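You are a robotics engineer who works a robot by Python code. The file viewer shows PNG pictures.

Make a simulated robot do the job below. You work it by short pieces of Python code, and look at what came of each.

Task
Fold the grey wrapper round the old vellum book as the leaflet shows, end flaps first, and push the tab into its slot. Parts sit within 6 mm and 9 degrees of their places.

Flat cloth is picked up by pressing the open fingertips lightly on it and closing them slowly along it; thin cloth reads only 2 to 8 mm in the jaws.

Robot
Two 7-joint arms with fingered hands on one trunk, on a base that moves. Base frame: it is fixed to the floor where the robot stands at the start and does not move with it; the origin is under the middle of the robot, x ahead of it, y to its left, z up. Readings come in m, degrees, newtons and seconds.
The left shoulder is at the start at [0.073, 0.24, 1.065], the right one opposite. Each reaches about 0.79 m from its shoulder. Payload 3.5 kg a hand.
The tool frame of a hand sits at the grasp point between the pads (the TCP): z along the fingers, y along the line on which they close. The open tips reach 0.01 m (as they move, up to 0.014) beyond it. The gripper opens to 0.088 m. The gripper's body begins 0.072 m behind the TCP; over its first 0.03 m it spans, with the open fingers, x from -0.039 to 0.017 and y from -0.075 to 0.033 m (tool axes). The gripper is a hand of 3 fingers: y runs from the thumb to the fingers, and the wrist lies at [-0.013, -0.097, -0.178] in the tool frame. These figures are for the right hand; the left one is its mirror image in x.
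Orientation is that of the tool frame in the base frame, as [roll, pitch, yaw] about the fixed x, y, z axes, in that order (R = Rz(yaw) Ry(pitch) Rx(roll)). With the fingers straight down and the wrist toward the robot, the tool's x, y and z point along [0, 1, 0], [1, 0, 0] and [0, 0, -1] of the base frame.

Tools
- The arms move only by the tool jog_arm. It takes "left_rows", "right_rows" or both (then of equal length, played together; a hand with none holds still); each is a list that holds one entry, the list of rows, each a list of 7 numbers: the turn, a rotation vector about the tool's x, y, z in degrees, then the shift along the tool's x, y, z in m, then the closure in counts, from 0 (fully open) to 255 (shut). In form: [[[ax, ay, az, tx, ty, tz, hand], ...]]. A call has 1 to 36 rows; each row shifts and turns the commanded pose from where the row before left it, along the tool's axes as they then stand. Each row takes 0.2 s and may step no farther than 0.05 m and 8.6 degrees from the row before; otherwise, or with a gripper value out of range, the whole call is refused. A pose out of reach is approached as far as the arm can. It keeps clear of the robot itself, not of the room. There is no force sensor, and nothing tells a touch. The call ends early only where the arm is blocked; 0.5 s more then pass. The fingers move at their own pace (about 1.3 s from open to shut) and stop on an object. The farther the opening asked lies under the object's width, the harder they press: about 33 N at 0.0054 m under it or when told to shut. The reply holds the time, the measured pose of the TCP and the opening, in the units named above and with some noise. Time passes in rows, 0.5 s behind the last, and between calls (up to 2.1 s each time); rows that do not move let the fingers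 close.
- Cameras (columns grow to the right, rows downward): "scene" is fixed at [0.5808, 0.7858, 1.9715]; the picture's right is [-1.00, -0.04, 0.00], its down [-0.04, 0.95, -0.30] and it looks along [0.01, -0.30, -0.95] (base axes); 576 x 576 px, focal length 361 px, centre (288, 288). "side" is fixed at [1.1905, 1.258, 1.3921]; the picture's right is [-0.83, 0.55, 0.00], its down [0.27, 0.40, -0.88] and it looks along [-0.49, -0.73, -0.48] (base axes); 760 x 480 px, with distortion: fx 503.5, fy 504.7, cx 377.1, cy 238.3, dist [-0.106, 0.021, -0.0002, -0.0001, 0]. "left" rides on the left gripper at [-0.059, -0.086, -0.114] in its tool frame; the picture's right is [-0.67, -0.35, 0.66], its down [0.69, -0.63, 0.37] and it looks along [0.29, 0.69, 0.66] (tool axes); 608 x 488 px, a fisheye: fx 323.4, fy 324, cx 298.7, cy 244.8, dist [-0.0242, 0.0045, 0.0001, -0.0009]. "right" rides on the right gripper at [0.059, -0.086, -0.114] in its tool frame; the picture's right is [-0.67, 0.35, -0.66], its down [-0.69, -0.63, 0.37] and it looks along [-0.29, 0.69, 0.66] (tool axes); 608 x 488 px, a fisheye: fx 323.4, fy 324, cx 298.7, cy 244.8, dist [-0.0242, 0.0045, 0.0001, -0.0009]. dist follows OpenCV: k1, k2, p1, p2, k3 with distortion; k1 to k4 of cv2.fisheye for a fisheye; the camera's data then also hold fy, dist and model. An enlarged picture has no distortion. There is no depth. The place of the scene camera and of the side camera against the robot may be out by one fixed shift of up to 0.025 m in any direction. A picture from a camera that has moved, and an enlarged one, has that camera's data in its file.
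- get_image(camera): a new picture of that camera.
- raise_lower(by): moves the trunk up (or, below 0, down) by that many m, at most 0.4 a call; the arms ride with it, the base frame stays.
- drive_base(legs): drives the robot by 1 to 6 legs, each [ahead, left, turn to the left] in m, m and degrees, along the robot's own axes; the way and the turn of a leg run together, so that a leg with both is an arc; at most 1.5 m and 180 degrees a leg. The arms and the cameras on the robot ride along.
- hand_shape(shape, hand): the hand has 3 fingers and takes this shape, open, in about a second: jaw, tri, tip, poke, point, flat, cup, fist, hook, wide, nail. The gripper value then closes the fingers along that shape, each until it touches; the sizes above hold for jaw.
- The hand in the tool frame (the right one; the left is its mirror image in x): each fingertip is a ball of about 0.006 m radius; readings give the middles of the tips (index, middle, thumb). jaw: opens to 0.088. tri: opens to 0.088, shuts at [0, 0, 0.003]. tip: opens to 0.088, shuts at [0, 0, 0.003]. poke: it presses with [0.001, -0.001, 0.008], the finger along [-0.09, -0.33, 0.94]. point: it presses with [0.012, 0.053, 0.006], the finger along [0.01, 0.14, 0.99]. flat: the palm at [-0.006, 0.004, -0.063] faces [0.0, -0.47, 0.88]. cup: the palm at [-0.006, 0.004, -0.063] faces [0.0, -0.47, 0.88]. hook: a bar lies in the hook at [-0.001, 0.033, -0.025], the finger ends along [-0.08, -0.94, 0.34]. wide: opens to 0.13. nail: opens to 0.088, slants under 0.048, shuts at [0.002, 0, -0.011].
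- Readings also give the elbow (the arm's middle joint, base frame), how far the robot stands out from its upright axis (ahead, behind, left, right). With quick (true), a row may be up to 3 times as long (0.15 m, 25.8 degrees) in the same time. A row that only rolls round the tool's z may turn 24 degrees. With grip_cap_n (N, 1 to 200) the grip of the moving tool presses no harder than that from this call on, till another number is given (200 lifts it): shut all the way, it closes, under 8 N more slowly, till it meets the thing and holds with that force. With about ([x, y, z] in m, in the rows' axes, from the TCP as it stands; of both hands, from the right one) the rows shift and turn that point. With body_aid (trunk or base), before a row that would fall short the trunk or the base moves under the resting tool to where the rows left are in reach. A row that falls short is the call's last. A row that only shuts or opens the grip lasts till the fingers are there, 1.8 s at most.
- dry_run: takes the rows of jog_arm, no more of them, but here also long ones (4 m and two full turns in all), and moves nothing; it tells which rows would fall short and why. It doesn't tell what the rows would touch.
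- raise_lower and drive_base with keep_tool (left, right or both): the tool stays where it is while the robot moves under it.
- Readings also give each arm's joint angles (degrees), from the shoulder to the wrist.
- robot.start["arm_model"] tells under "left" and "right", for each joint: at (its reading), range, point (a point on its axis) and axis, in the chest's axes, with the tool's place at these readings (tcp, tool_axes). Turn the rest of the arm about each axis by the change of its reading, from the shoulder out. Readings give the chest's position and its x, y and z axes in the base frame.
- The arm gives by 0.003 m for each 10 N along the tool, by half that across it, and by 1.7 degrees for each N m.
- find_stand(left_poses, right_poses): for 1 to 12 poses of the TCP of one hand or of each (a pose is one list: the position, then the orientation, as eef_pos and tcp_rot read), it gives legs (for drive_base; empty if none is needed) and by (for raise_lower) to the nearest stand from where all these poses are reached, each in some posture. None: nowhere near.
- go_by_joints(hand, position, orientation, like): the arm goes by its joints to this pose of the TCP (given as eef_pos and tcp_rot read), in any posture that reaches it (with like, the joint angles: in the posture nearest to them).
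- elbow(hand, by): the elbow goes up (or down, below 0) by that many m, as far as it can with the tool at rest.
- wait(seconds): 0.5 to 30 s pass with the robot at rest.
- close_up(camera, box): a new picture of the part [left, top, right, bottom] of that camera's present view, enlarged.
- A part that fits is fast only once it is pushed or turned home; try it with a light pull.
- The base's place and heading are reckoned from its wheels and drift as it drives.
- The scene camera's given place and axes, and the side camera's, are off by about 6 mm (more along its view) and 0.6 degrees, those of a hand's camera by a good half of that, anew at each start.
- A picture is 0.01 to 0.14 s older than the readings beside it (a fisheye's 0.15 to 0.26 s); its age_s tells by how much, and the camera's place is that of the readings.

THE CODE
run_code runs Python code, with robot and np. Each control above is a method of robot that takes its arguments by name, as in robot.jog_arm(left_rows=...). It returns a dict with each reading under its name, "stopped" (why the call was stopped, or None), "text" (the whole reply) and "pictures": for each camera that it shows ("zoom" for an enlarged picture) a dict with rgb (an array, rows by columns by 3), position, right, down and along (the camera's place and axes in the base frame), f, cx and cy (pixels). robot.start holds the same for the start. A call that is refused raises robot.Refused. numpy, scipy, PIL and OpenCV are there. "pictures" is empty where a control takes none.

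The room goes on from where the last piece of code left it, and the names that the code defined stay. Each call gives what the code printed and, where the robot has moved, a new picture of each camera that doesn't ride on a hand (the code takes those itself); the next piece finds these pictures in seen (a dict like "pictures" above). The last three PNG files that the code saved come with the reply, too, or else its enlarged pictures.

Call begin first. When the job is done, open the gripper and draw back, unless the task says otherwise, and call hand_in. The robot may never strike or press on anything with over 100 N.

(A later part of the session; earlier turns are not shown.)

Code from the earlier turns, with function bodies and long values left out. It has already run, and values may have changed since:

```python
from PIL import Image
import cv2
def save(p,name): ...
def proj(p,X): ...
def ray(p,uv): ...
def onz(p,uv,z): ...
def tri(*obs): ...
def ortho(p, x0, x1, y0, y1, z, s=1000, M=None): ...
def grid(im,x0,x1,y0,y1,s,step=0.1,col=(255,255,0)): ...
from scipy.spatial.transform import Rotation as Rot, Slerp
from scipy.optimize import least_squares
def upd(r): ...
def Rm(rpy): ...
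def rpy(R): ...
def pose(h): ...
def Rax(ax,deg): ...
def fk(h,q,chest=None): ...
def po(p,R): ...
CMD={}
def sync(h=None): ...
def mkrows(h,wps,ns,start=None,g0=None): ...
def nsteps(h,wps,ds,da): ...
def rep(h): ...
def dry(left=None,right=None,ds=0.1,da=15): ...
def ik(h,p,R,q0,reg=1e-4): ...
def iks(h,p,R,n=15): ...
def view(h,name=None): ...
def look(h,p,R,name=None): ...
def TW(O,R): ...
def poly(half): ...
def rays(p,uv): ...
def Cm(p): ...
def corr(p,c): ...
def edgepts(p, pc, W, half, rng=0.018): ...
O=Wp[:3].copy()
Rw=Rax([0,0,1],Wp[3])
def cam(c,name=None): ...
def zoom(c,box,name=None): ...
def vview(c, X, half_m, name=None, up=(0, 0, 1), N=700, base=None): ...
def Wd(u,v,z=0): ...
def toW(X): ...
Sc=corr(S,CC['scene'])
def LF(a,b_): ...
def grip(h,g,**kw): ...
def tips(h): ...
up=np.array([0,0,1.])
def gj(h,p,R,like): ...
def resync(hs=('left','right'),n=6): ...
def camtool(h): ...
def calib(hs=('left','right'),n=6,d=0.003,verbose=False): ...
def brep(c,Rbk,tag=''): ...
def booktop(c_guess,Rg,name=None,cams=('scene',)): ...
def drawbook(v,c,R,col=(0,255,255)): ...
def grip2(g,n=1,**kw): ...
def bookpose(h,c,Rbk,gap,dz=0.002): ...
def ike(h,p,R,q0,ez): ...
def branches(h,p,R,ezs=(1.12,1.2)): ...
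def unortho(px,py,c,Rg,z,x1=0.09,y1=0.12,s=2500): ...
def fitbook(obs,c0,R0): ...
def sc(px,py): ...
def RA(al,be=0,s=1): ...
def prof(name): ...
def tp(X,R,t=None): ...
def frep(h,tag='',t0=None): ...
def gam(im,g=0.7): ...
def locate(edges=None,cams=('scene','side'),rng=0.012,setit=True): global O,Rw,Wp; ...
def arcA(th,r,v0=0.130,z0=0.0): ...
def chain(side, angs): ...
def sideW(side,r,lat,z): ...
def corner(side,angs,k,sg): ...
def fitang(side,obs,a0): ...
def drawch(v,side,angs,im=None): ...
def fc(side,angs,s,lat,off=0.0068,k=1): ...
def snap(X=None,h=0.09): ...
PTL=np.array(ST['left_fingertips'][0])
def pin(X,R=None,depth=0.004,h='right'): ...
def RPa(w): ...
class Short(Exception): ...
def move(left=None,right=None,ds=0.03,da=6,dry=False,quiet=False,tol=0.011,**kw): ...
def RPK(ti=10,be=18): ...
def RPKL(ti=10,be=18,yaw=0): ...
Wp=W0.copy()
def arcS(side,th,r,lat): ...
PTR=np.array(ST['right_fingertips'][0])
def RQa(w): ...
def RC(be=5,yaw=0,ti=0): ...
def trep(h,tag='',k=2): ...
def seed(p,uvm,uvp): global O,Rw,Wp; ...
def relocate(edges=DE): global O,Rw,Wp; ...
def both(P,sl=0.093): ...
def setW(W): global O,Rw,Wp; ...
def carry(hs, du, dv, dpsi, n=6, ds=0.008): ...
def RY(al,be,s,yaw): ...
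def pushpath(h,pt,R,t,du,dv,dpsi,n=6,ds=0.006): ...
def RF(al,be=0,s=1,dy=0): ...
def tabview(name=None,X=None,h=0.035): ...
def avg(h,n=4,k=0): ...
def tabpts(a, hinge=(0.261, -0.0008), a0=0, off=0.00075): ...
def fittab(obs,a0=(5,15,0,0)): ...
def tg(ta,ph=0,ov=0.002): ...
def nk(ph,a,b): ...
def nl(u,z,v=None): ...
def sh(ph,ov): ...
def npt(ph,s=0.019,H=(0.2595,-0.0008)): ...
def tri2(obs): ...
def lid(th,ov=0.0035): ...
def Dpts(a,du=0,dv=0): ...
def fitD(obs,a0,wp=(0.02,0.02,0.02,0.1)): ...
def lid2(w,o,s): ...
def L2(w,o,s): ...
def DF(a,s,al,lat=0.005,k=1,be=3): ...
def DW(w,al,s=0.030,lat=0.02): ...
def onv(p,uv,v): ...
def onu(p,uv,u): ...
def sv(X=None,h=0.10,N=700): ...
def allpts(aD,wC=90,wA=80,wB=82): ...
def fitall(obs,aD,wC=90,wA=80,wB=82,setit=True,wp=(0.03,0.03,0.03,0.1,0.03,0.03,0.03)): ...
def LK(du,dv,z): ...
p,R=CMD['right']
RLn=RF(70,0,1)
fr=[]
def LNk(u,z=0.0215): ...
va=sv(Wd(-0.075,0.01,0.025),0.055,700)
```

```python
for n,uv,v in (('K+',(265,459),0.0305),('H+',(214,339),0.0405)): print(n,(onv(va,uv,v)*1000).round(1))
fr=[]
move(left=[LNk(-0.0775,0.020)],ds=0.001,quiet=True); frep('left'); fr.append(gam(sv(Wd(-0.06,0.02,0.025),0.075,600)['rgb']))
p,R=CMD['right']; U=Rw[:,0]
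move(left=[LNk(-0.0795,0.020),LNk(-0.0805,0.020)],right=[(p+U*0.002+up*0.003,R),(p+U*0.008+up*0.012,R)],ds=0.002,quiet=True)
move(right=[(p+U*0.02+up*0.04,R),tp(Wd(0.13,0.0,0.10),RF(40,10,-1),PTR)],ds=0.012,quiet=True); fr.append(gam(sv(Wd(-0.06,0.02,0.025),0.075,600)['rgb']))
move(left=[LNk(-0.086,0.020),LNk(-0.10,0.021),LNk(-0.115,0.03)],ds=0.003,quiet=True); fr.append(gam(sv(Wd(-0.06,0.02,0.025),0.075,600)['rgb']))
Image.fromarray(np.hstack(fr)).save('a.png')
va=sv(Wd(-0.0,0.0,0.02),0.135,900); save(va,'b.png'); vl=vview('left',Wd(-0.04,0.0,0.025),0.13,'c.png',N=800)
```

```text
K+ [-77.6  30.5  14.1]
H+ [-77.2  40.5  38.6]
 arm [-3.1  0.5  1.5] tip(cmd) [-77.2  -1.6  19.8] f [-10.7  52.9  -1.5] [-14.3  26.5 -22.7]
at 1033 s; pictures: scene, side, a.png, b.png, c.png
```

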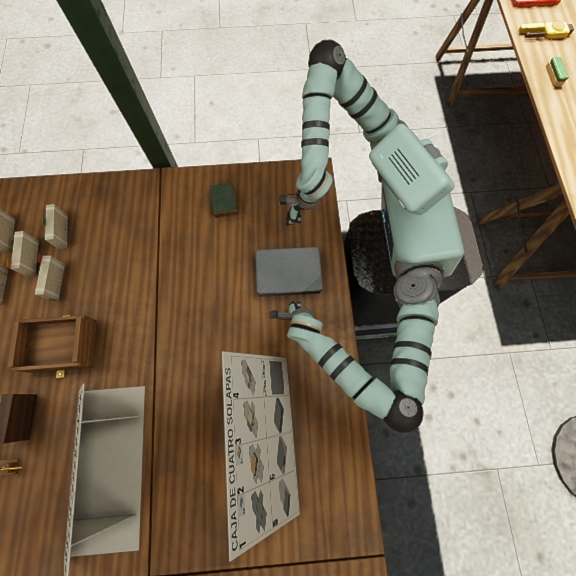

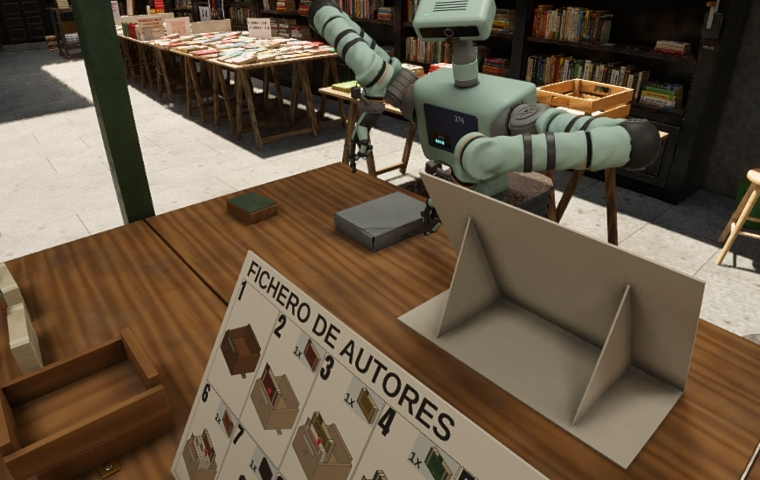

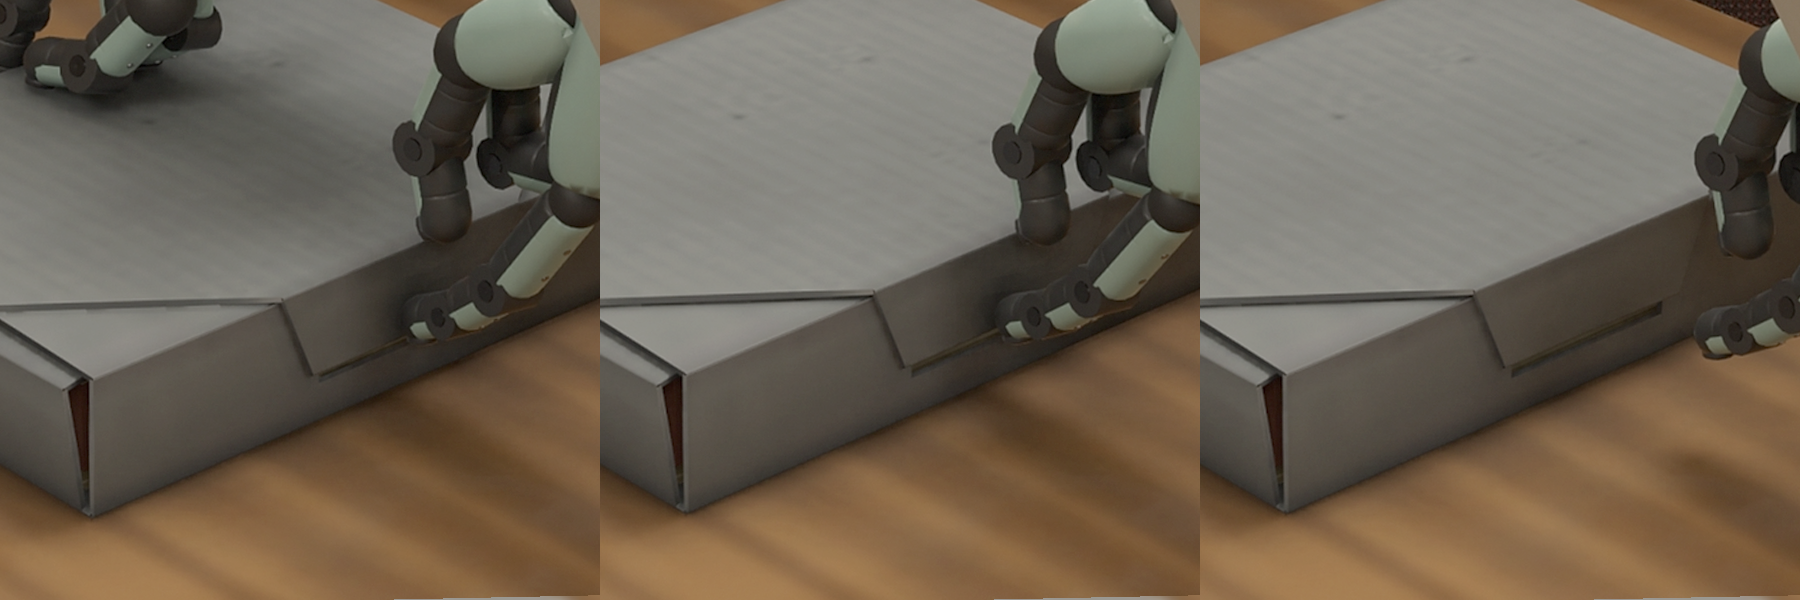

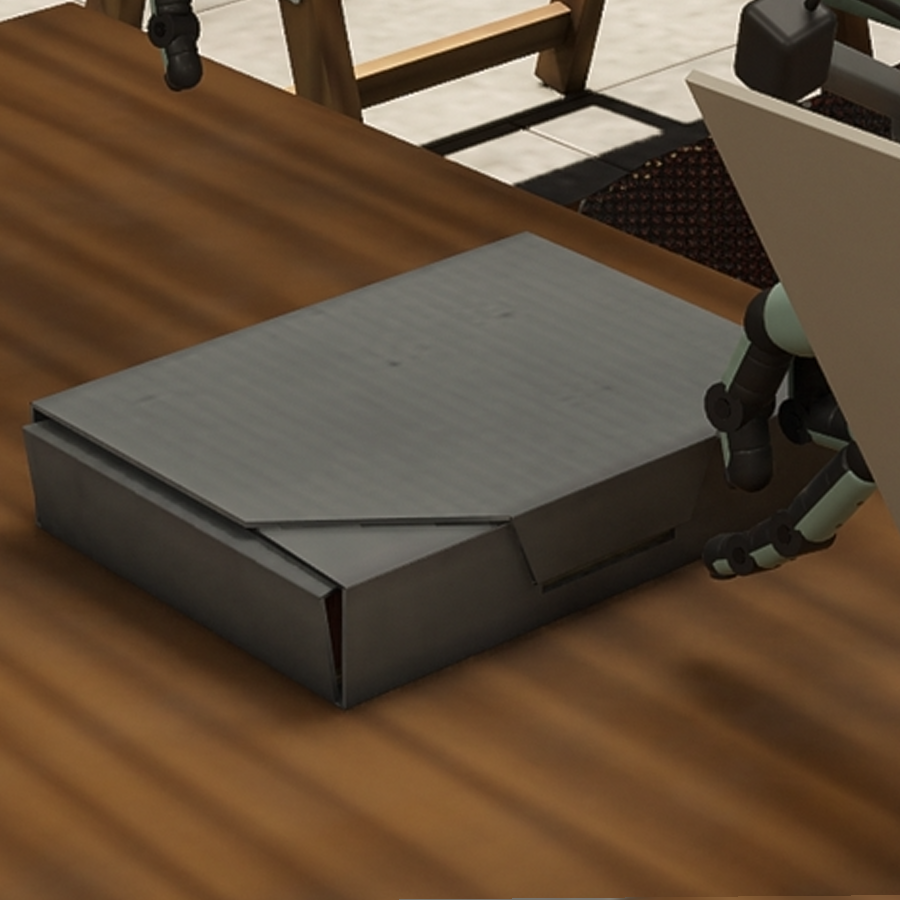

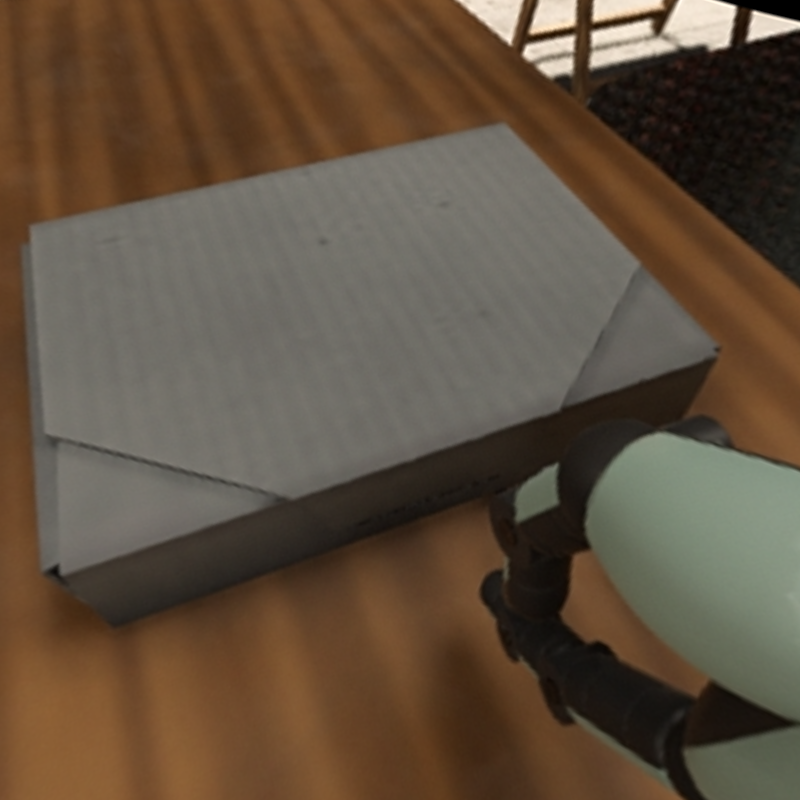

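```python
x=fitall([(va,(33,402),'W+'),(va,(525,231),'W-'),(va,(247,524),'S+'),(va,(510,518),'H+'),(va,(538,586),'K+'),(va,(690,521),'K-'),(va,(343,586),'CT+'),(va,(343,708),'CB+'),(va,(326,597),'AT-'),(va,(22,425),'AT+'),(va,(40,527),'DB+'),
 (vl,(30,226),'W+'),(vl,(506,122),'W-'),(vl,(45,435),'S+'),(vl,(641,265),'S-'),(vl,(290,499),'H+'),(vl,(562,408),'H-'),(vl,(62,575),'CT+'),(vl,(718,355),'CT-'),(vl,(42,573),'AT-'),(vl,(21,246),'AT+'),(vl,(118,627),'CB+')],[90,90,90,95],90)
RLa=RY(48,5,1,-48); RRb=RY(45,20,-1,3)
move(left=[tp(Wd(-0.12,0.03,0.07),RF(55,0,1,-15),PTL),tp(Wd(-0.09,0.12,0.08),RF(50,3,1,-40),PTL),tp(Wd(-0.052,0.13,0.06),RLa,PTL),tp(Wd(-0.052,0.122,0.026),RLa,PTL)],ds=0.02)
move(right=[tp(Wd(0.09,-0.10,0.09),RRb,PTR),tp(Wd(0.052,-0.124,0.06),RRb,PTR),tp(Wd(0.052,-0.12,0.025),RRb,PTR)],ds=0.015)
uv=proj(Sc,Wd(0,0)); zoom('scene',[uv[0]-70,uv[1]-70,uv[0]+70,uv[1]+70],'a.png'); cam('right','b.png'); cam('left','c.png')
```

```text
W [  0.5804   0.3923   0.8617 -84.2404] D [89.8 89.6 84.2 95. ] C,A,B walls [91.2 82.9 82. ] res {'W+': 2.6, 'S+': 2.3, 'H+': 1.7, 'CB+': 2.0, 'AT-': 2.3, 'AT+': 2.0, 'DB+': 2.8, 'W-': 2.7, 'CT+': 1.8} med 1.78
{'W': [73.1, 39.2], 'H': [-74.9, 40.7], 'K': [-77.6, 16.1], 'T': [-64.7, 15.8], 'CT': [-73.0, 37.7]} clear -6.3
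left pos [0.6615 0.4446 0.9255] err mm [1.6 0.4 0.5] rot err [ 0.1 -0.1 -0.1] open 0.0807 q [100.1, 59.8, -75.8, 91.8, -102.4, 101.4, -124.0] elb [0.4702, 0.699, 1.1209]
Traceback (most recent call last):
  File "code185", line 5, in <module>
    move(right=[tp(Wd(0.09,-0.10,0.09),RRb,PTR),tp(Wd(0.052,-0.124,0.06),RRb,PTR),tp(Wd(0.052,-0.12,0.025),RRb,PTR)],ds=0.015)
    ~~~~^^^^^^^^^^^^^^^^^^^^^^^^^^^^^^^^^^^^^^^^^^^^^^^^^^^^^^^^^^^^^^^^^^^^^^^^^^^^^^^^^^^^^^^^^^^^^^^^^^^^^^^^^^^^^^^^^^^^^^
  File "code64", line 13, in move
    if 'every row is in reach' not in d or 'short' in d: raise Short(d)
                                                         ^^^^^^^^^^^^^^
Short: right hand would fall short: row 12, 13, 14, 15 (row 12: the arm would meet the robot's body; short by 0.007 m and 0.0 degrees; another posture of the arm reaches the last pose; with body_aid the robot looks for a place from which the rows are in reach)
right fingertips at the last pose, as now bent (base frame): [[0.465, 0.327, 0.889], [0.421, 0.331, 0.952], [0.455, 0.328, 0.922]]
at 1036 s; pictures: scene, side
```

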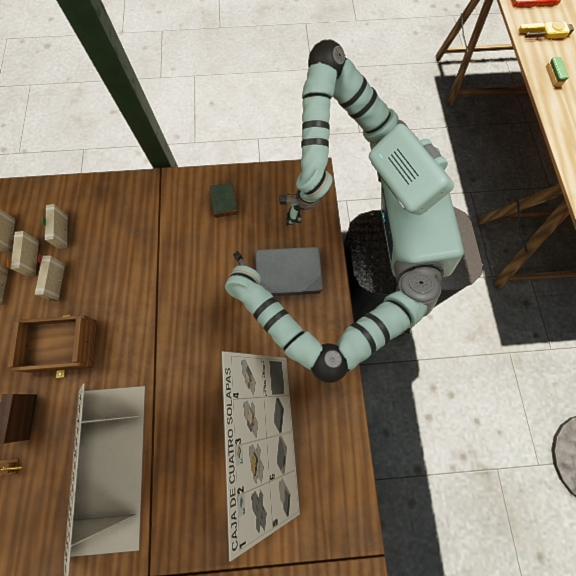

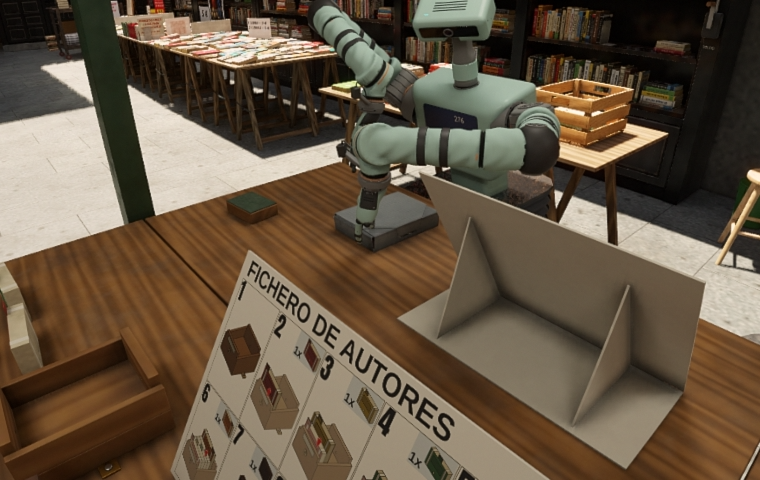

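```python
RRb=RY(44,10,-1,5)
move(right=[tp(Wd(0.08,-0.09,0.09),RRb,PTR),tp(Wd(0.05,-0.122,0.06),RRb,PTR),tp(Wd(0.05,-0.12,0.025),RRb,PTR)],ds=0.015)
def turn(dpsi,shift,Rl1,Rr1,ptl=(-0.052,0.105,0.026),ptr=(0.05,-0.105,0.025),n=6):
    from scipy.spatial.transform import Slerp
    W=Wp.copy(); wl=[tp(Wd(*ptl),CMD['left'][1],PTL)]; wr=[tp(Wd(*ptr),CMD['right'][1],PTR)]
    sl=Slerp([0,1],Rot.from_matrix([CMD['left'][1],Rl1])); sr=Slerp([0,1],Rot.from_matrix([CMD['right'][1],Rr1]))
    for i in range(1,n+1):
        c=Wp[:3]+np.r_[shift,0]*i/n; R=Rax([0,0,1],Wp[3]+dpsi*i/n)
        wl.append(tp(c+R@np.array(ptl),sl(i/n).as_matrix(),PTL)); wr.append(tp(c+R@np.array(ptr),sr(i/n).as_matrix(),PTR))
    move(left=wl,right=wr,ds=0.006,da=3); setW(np.r_[c,Wp[3]+dpsi])
def topview(name='a.png'):
    uv=proj(Sc,Wd(0,0,0.04)); z=zoom('scene',[uv[0]-55,uv[1]-55,uv[0]+55,uv[1]+55]); M=TW([O[0],O[1],0],Rw)
    im=ortho(z,-0.12,0.12,-0.15,0.15,O[2]+0.04,2500,M); im=grid(im,-0.12,0.12,-0.15,0.15,2500,0.05)
    cv2.rectangle(im,(int((0.15-0.0985)*2500),int((0.12-0.0738)*2500)),(int((0.15+0.0985)*2500),int((0.12+0.0738)*2500)),(0,255,255),1); Image.fromarray(im).save(name); return z
turn(30,(0.02,0.005),RY(48,7,1,-32),RY(44,13,-1,8))
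z=topview()
```

```text
right pos [0.4431 0.365  0.9227] err mm [-1.6 -1.5  1.8] rot err [-0.2 -0.   0.1] open 0.0806 q [148.5, 30.0, -100.2, 134.8, -94.8, 55.3, 25.9] elb [0.5003, 0.1109, 1.301]
left pos [0.6237 0.4803 0.9261] err mm [1.5 0.5 1.6] rot err [-0.   0.  -0.1] open 0.0 q [94.3, 73.6, -71.7, 108.2, -101.2, 93.7, -103.2] elb [0.4148, 0.7502, 1.1217]
right pos [0.5184 0.328  0.9208] err mm [-1.1 -2.   0.9] rot err [-0.2  0.3  0.1] open 0.0806 q [144.8, 41.5, -110.4, 134.4, -99.6, 53.6, 10.3] elb [0.5154, 0.0475, 1.29]
at 1043 s; pictures: scene, side, a.png
```

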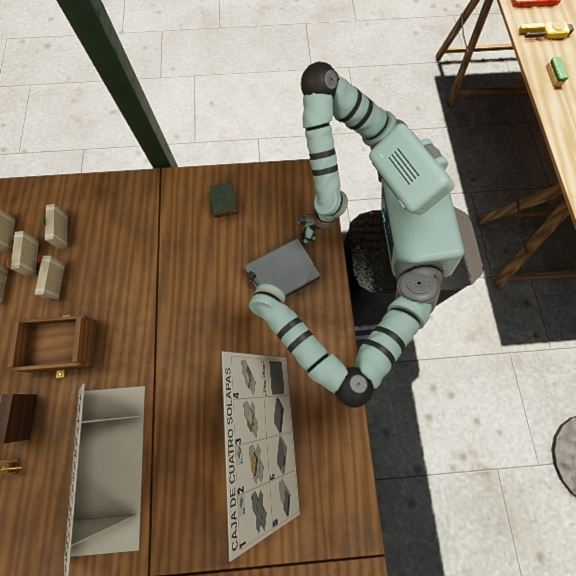

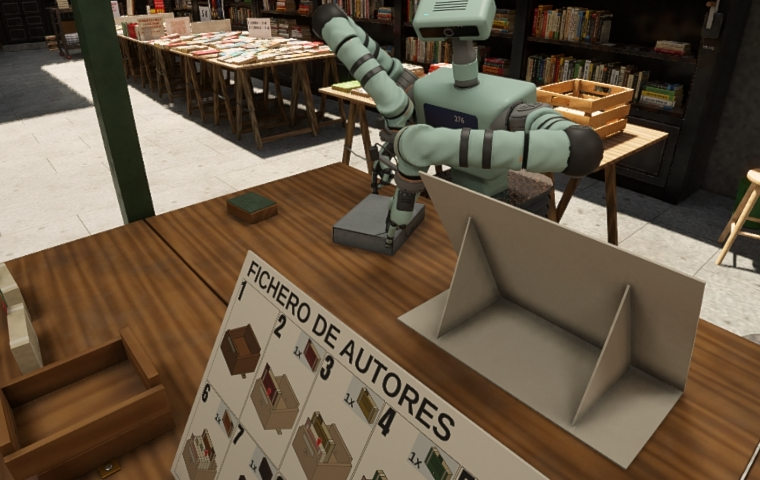

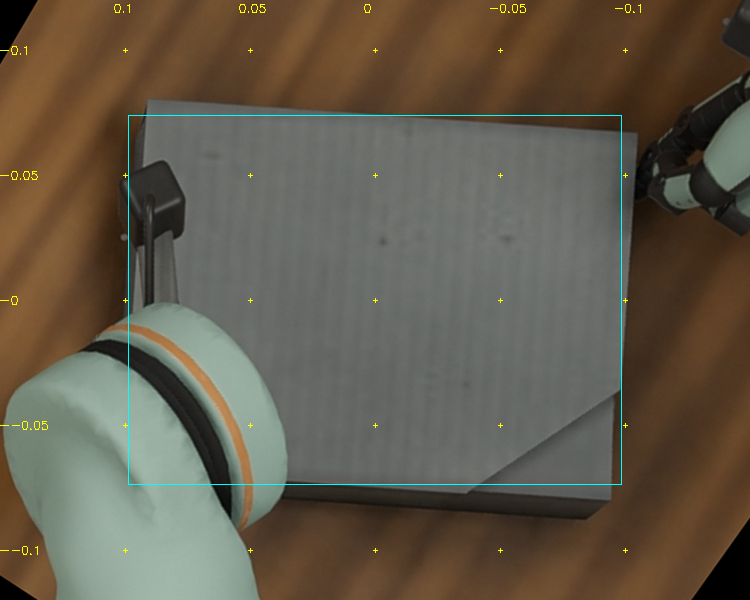

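```python
turn(33,(0.02,0.004),RY(48,10,1,-15),RY(45,14,-1,8))
z=topview('b.png')
turn(32,(0.012,0.003),RY(48,12,1,5),RY(46,16,-1,8))
z=topview()
```

```text
left pos [0.5838 0.4888 0.9253] err mm [1.1 0.1 1.8] rot err [-0.   0.2 -0.4] open 0.0 q [88.9, 84.5, -66.6, 125.1, -103.2, 85.8, -77.1] elb [0.363, 0.782, 1.1269]
right pos [0.6024 0.3181 0.9216] err mm [-1.  -1.1  1.4] rot err [-0.4  0.1 -0.1] open 0.0 q [140.7, 47.0, -115.7, 123.7, -95.6, 52.3, -8.4] elb [0.5292, 0.0157, 1.2719]
left pos [0.546  0.4626 0.9247] err mm [1.2 1.8 1.8] rot err [ 0.2  0.1 -0.7] open 0.0808 q [88.3, 85.1, -63.5, 141.1, -113.8, 86.1, -40.1] elb [0.3603, 0.7823, 1.127]
right pos [0.6739 0.3409 0.9212] err mm [-0.4 -2.6  1.1] rot err [-0.2  0.3  0. ] open 0.0 q [135.0, 43.6, -114.7, 107.9, -91.7, 52.9, -21.7] elb [0.5491, 0.0309, 1.2492]
at 1052 s; pictures: scene, side, b.png, a.png
```

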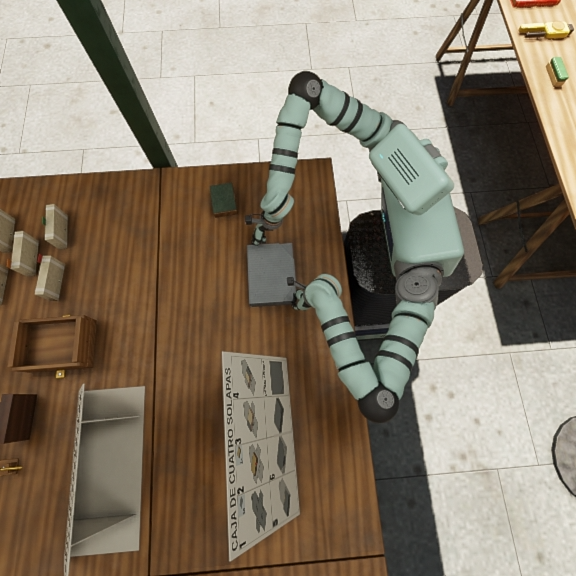

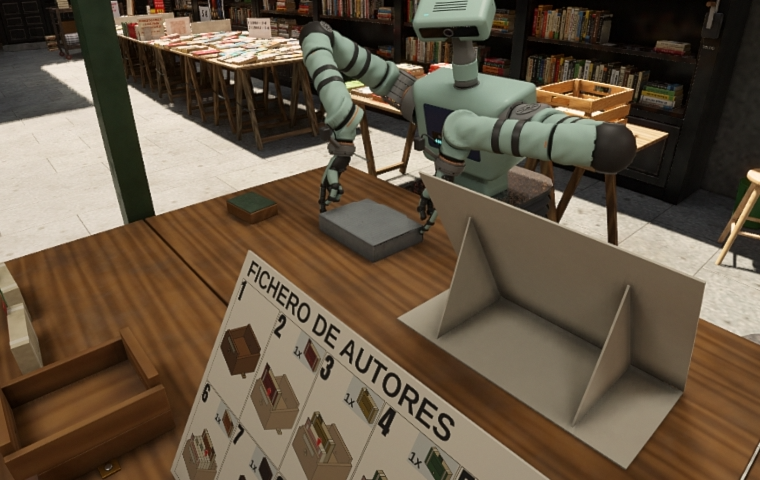

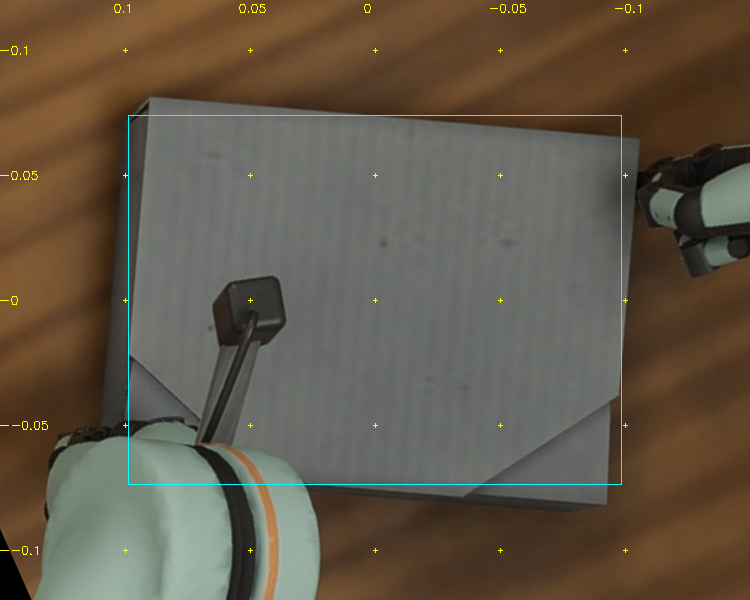

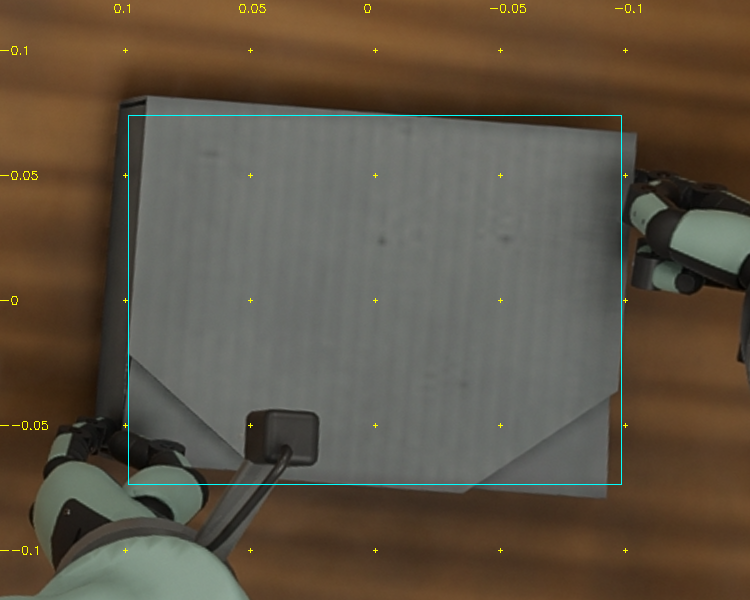

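```python
RLs=RY(48,8,1,7); RRs=RY(48,16,-1,7)
move(left=tp(Wd(-0.045,0.122,0.026),RLs,PTL),right=tp(Wd(0.045,-0.122,0.026),RRs,PTR),ds=0.006,quiet=True)
move(left=tp(Wd(0.0,0.125,0.026),RLs,PTL),right=tp(Wd(0.0,-0.125,0.026),RRs,PTR),ds=0.015,quiet=True)
def toppose(setit=True):
    # edge fit of the lid outline in the scene camera (far edge, right edge, near edge)
    uv=proj(Sc,Wd(0,0,0.04)); z=zoom('scene',[uv[0]-55,uv[1]-55,uv[0]+55,uv[1]+55]); rgb=np.asarray(z['rgb']).astype(float)
    sat=(rgb[...,0]-rgb[...,2])/(rgb.sum(-1)/3+1); from scipy.ndimage import map_coordinates
    W=Wp.copy()
    for rg in (0.014,0.004):
        R=Rax([0,0,1],W[3]); c=W[:3]; pts=[]
        for e,(a,b,n) in enumerate([((0.0738,-0.085),(0.0738,0.085),(1,0)),((-0.02,-0.0985),(0.062,-0.0985),(0,-1))]):
            for t in np.linspace(0,1,18):
                q=np.array(a)+(np.array(b)-a)*t; s=np.arange(-rg,rg,0.0002); Q=c+np.c_[q[0]+s*n[0],q[1]+s*n[1],0*s+0.04]@R.T
                u=proj(z,Q); g=map_coordinates(sat,[u[:,1],u[:,0]],order=1)
                if g[:5].mean()<0.2 and g[-5:].mean()>0.4: k=np.argmax(g>0.33); pts.append((e,Q[k]))
        def f(x):
            Rr=Rax([0,0,1],x[2]); return np.array([(((X-[x[0],x[1],0])@Rr)[0]-0.0738) if e==0 else (((X-[x[0],x[1],0])@Rr)[1]+0.0985) for e,X in pts])*2000
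        s=least_squares(f,[W[0],W[1],W[3]],loss='soft_l1',x_scale=[.001,.001,.1]); W=np.array([s.x[0],s.x[1],W[2],s.x[2]])
    print('pose',W.round(4),[sum(e==k for e,X in pts) for k in(0,1)],np.median(abs(s.fun)).round(2)/2)
    if setit: setW(W)
toppose()
va=sv(Wd(0.0,0.0,0.02),0.14,900); save(va,'b.png'); z=topview()
```

```text
pose [0.6338 0.4033 0.8617 6.3477] [18, 18] 0.015
at 1054 s; pictures: scene, side, b.png, a.png
```

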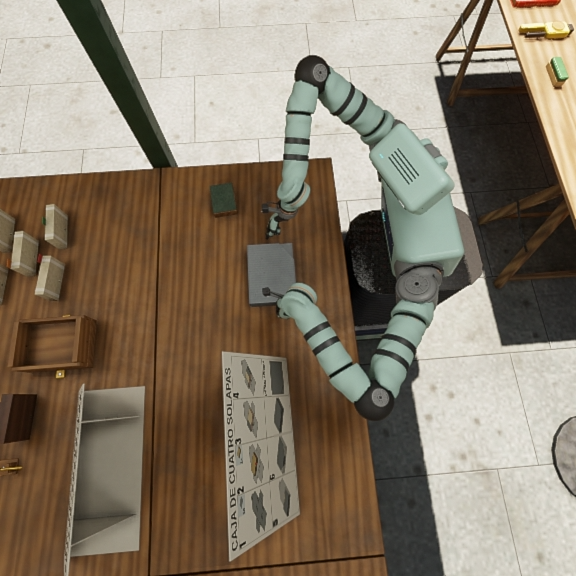

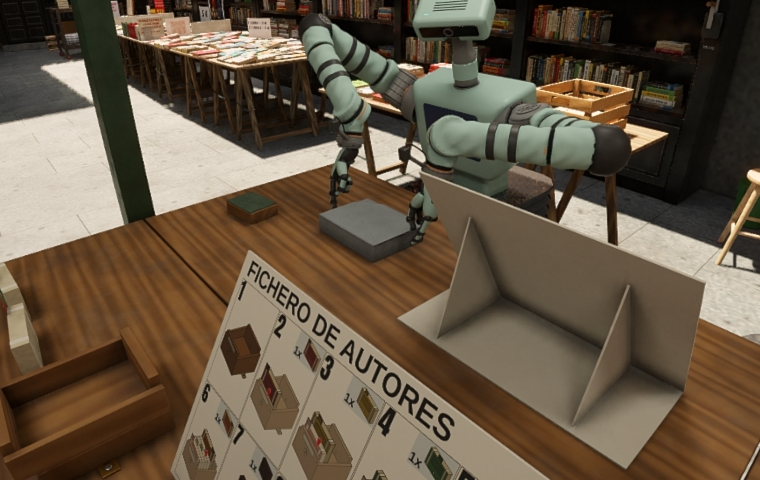

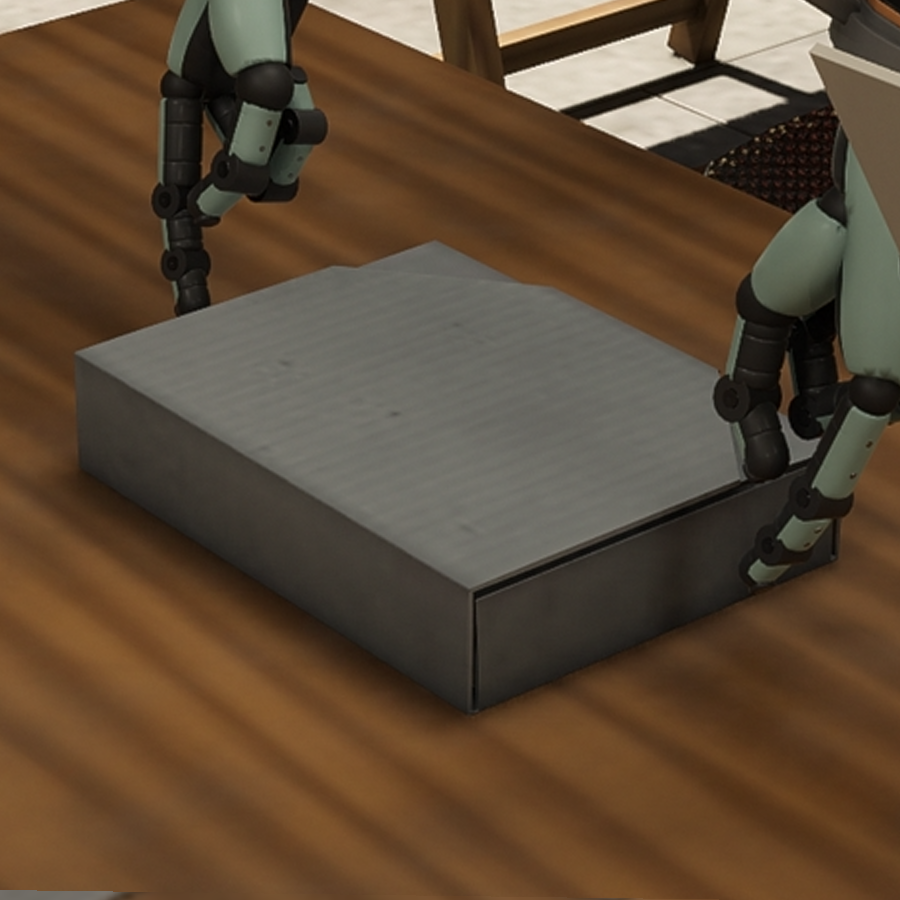

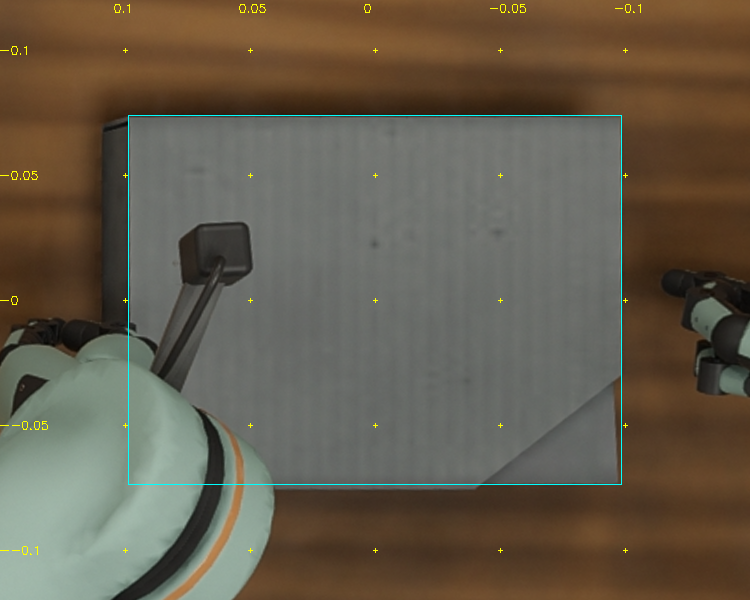

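```python
for n,uv,u in (('A top',(477,599),0.070),('A base',(476,711),0.070),('lid corner',(471,590),0.0738),('D base',(471,712),0.0738)): print(n,(onu(va,uv,u)*1000).round(1))
move(left=tp(Wd(0.0,0.1025,0.026),RLs,PTL),right=tp(Wd(0.0,-0.1025,0.026),RRs,PTR),ds=0.003,quiet=True); frep('left'); frep('right')
carry(('left','right'),0.04,0,0,n=2); toppose()
z=topview()
```

```text
A top [70.  98.2 35.1]
A base [70.  97.9 -1.7]
lid corner [ 73.8 100.1  40.2]
D base [ 73.8 100.3   0.5]
 arm [1.1 0.7 2.3] tip(cmd) [ -1.5 103.9  24.5] f [-10.6  54.2  -0.6] [-14.3  26.5 -22.7]
 arm [-2.6 -0.8  0. ] tip(cmd) [  -1.6 -103.6   25.7] f [10.3 53.4 -0.6] [ 13.8  26.7 -23.5]
left pos [0.6509 0.4736 0.9266] err mm [1.8 1.2 2.4] rot err [-0.1 -0.   0.1] open 0.0003 q [94.5, 74.5, -70.4, 115.5, -109.4, 88.8, -54.3] elb [0.4154, 0.7563, 1.1204]
right pos [0.658  0.3351 0.9235] err mm [-0.5 -2.8  1.2] rot err [-0.   0.1  0.4] open 0.0 q [136.5, 46.0, -115.2, 113.2, -93.5, 50.1, -16.5] elb [0.5453, 0.0207, 1.2522]
numpy/_core/fromnumeric.py:3860: RuntimeWarning: Mean of empty slice.
  return _methods._mean(a, axis=axis, dtype=dtype,
numpy/_core/_methods.py:144: RuntimeWarning: invalid value encountered in scalar divide
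  ret = ret.dtype.type(ret / rcount)
pose [0.5248 0.3862 0.8617 8.0344] [0, 0] nan
at 1058 s; pictures: scene, side, a.png
```

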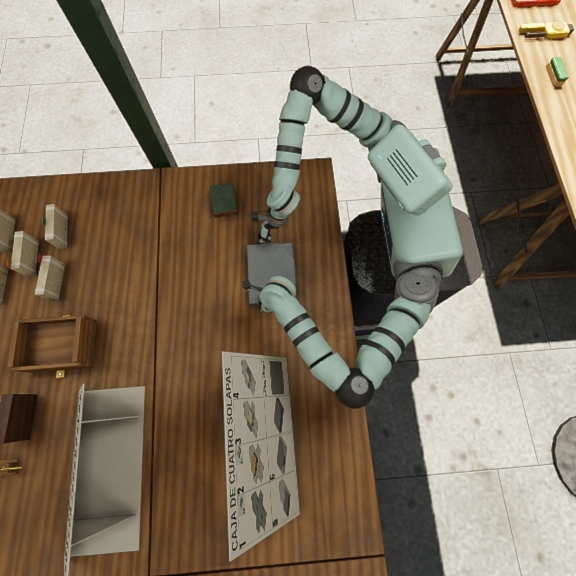

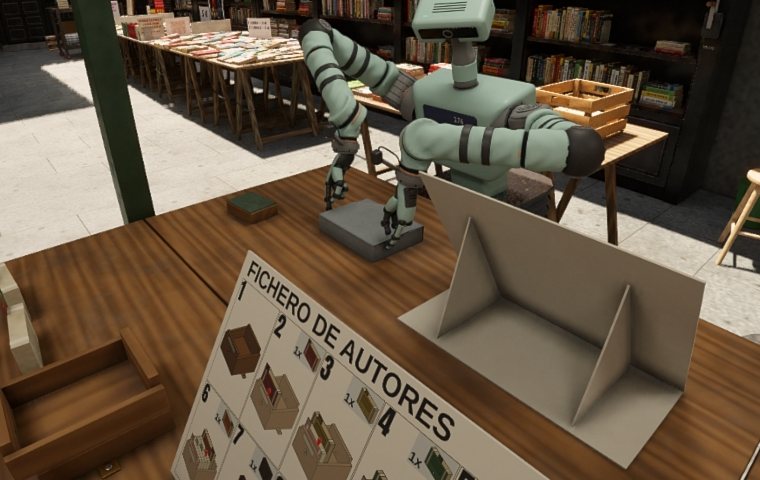

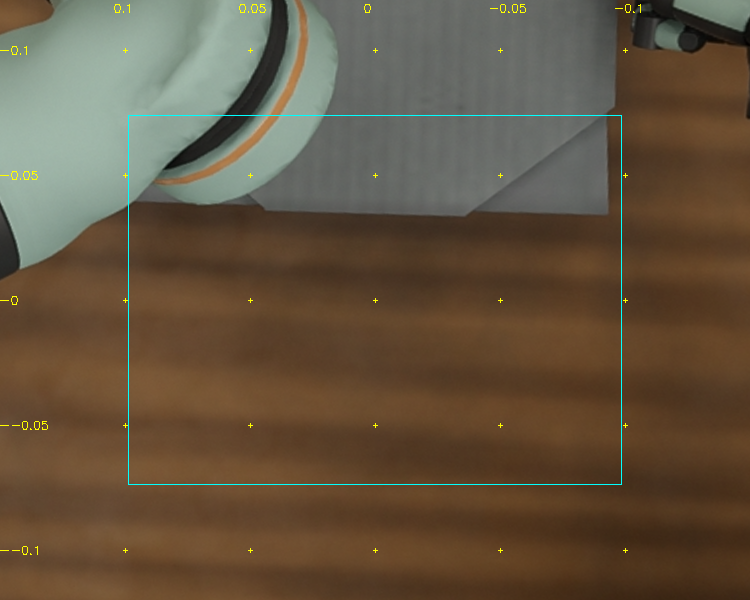

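```python
setW([0.6338,0.4033,0.8617,6.35]); O[2]=0.8616555; Wp[2]=0.8616555
move(left=tp(Wd(0.04,0.125,0.028),RLs,PTL),right=tp(Wd(0.04,-0.125,0.028),RRs,PTR),ds=0.006,quiet=True)
RLs=RY(40,5,1,7); RRs=RY(44,12,-1,7)
move(left=[tp(Wd(0.02,0.12,0.07),RLs,PTL),tp(Wd(-0.095,0.07,0.07),RLs,PTL),tp(Wd(-0.095,0.07,0.028),RLs,PTL)],right=[tp(Wd(0.02,-0.12,0.07),RRs,PTR),tp(Wd(-0.095,-0.07,0.07),RRs,PTR),tp(Wd(-0.095,-0.07,0.028),RRs,PTR)],ds=0.02)
toppose(); z=topview()
```

```text
left pos [0.5225 0.4225 0.9241] err mm [1.  2.  2.3] rot err [-0.1  0.2 -0.3] open 0.0003 q [99.2, 70.9, -69.2, 140.1, -114.3, 100.4, -29.7] elb [0.4299, 0.7398, 1.1346]
right pos [0.5216 0.3575 0.9246] err mm [-1.8 -0.9  1.3] rot err [0.1 0.1 0.3] open 0.0 q [146.2, 36.6, -109.7, 128.6, -93.5, 52.1, 8.5] elb [0.5141, 0.076, 1.2956]
pose [0.6338 0.4033 0.8617 6.3344] [18, 18] 0.0
at 1062 s; pictures: scene, side, a.png
```

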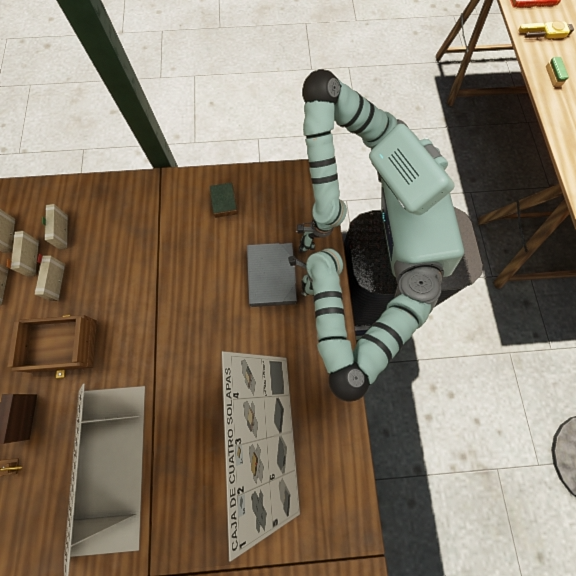

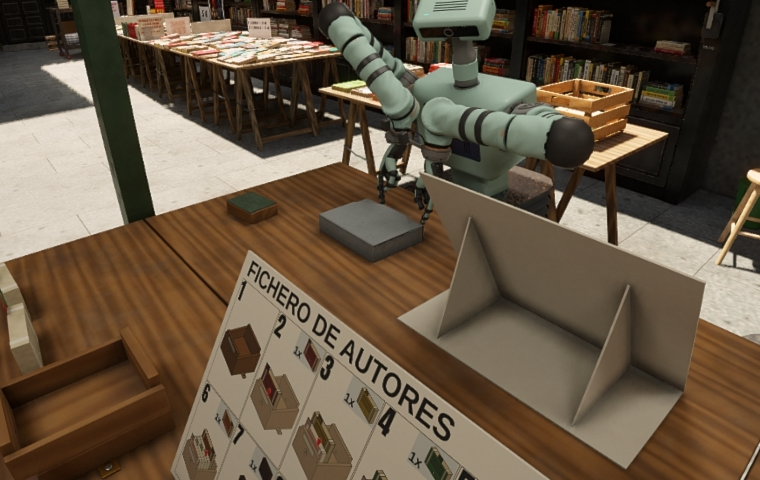

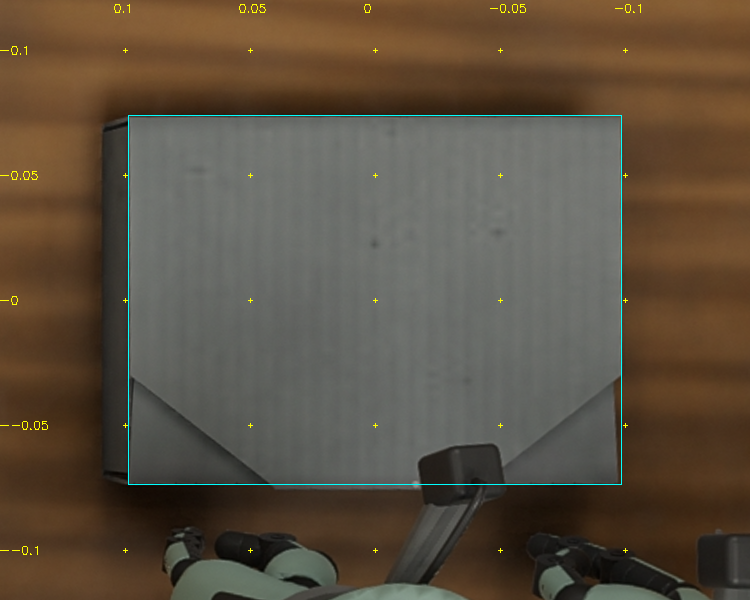

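```python
move(left=tp(Wd(-0.081,0.07,0.028),RLs,PTL),right=tp(Wd(-0.080,-0.07,0.028),RRs,PTR),ds=0.004,quiet=True)
carry(('left','right'),0.075,0,0,n=3,ds=0.006)
move(left=[tp(Wd(-0.10,0.07,0.03),RLs,PTL),tp(Wd(-0.10,0.13,0.06),RLs,PTL)],right=[tp(Wd(-0.10,-0.07,0.03),RRs,PTR),tp(Wd(-0.12,-0.11,0.05),RY(55,25,-1,7),PTR)],ds=0.012)
toppose(); z=topview()
va=sv(Wd(0.0,0.0,0.02),0.14,900); save(va,'b.png'); vr=vview('right',Wd(-0.03,-0.02,0.02),0.14,'c.png',N=900)
```

```text
left pos [0.6123 0.4281 0.9232] err mm [ 2.3 -2.2  1.4] rot err [-0.1  0.1 -0.3] open 0.0807 q [100.4, 66.4, -73.4, 120.7, -115.0, 99.9, -44.4] elb [0.4468, 0.7242, 1.1316]
right pos [0.6109 0.3662 0.9247] err mm [-1.9 -2.1  1.4] rot err [-0.   0.1  0.1] open 0.0 q [139.4, 38.4, -112.3, 112.7, -88.1, 55.4, -13.3] elb [0.5371, 0.059, 1.2666]
left pos [0.5837 0.4868 0.953 ] err mm [-0.8 -1.1 -0.8] rot err [-0.   0.2 -0.3] open 0.0807 q [100.7, 80.2, -70.5, 126.3, -109.6, 101.6, -52.7] elb [0.3871, 0.7658, 1.1496]
right pos [0.5698 0.3135 0.9481] err mm [ 1.2 -1.8  2.1] rot err [-0.   0.2 -0.2] open 0.0 q [146.5, 52.2, -118.8, 139.3, -122.9, 45.0, 21.4] elb [0.5084, -0.0081, 1.2945]
pose [0.7031 0.4119 0.8617 5.7482] [18, 18] 0.035
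at 1069 s; pictures: scene, side, a.png, b.png, c.png
```

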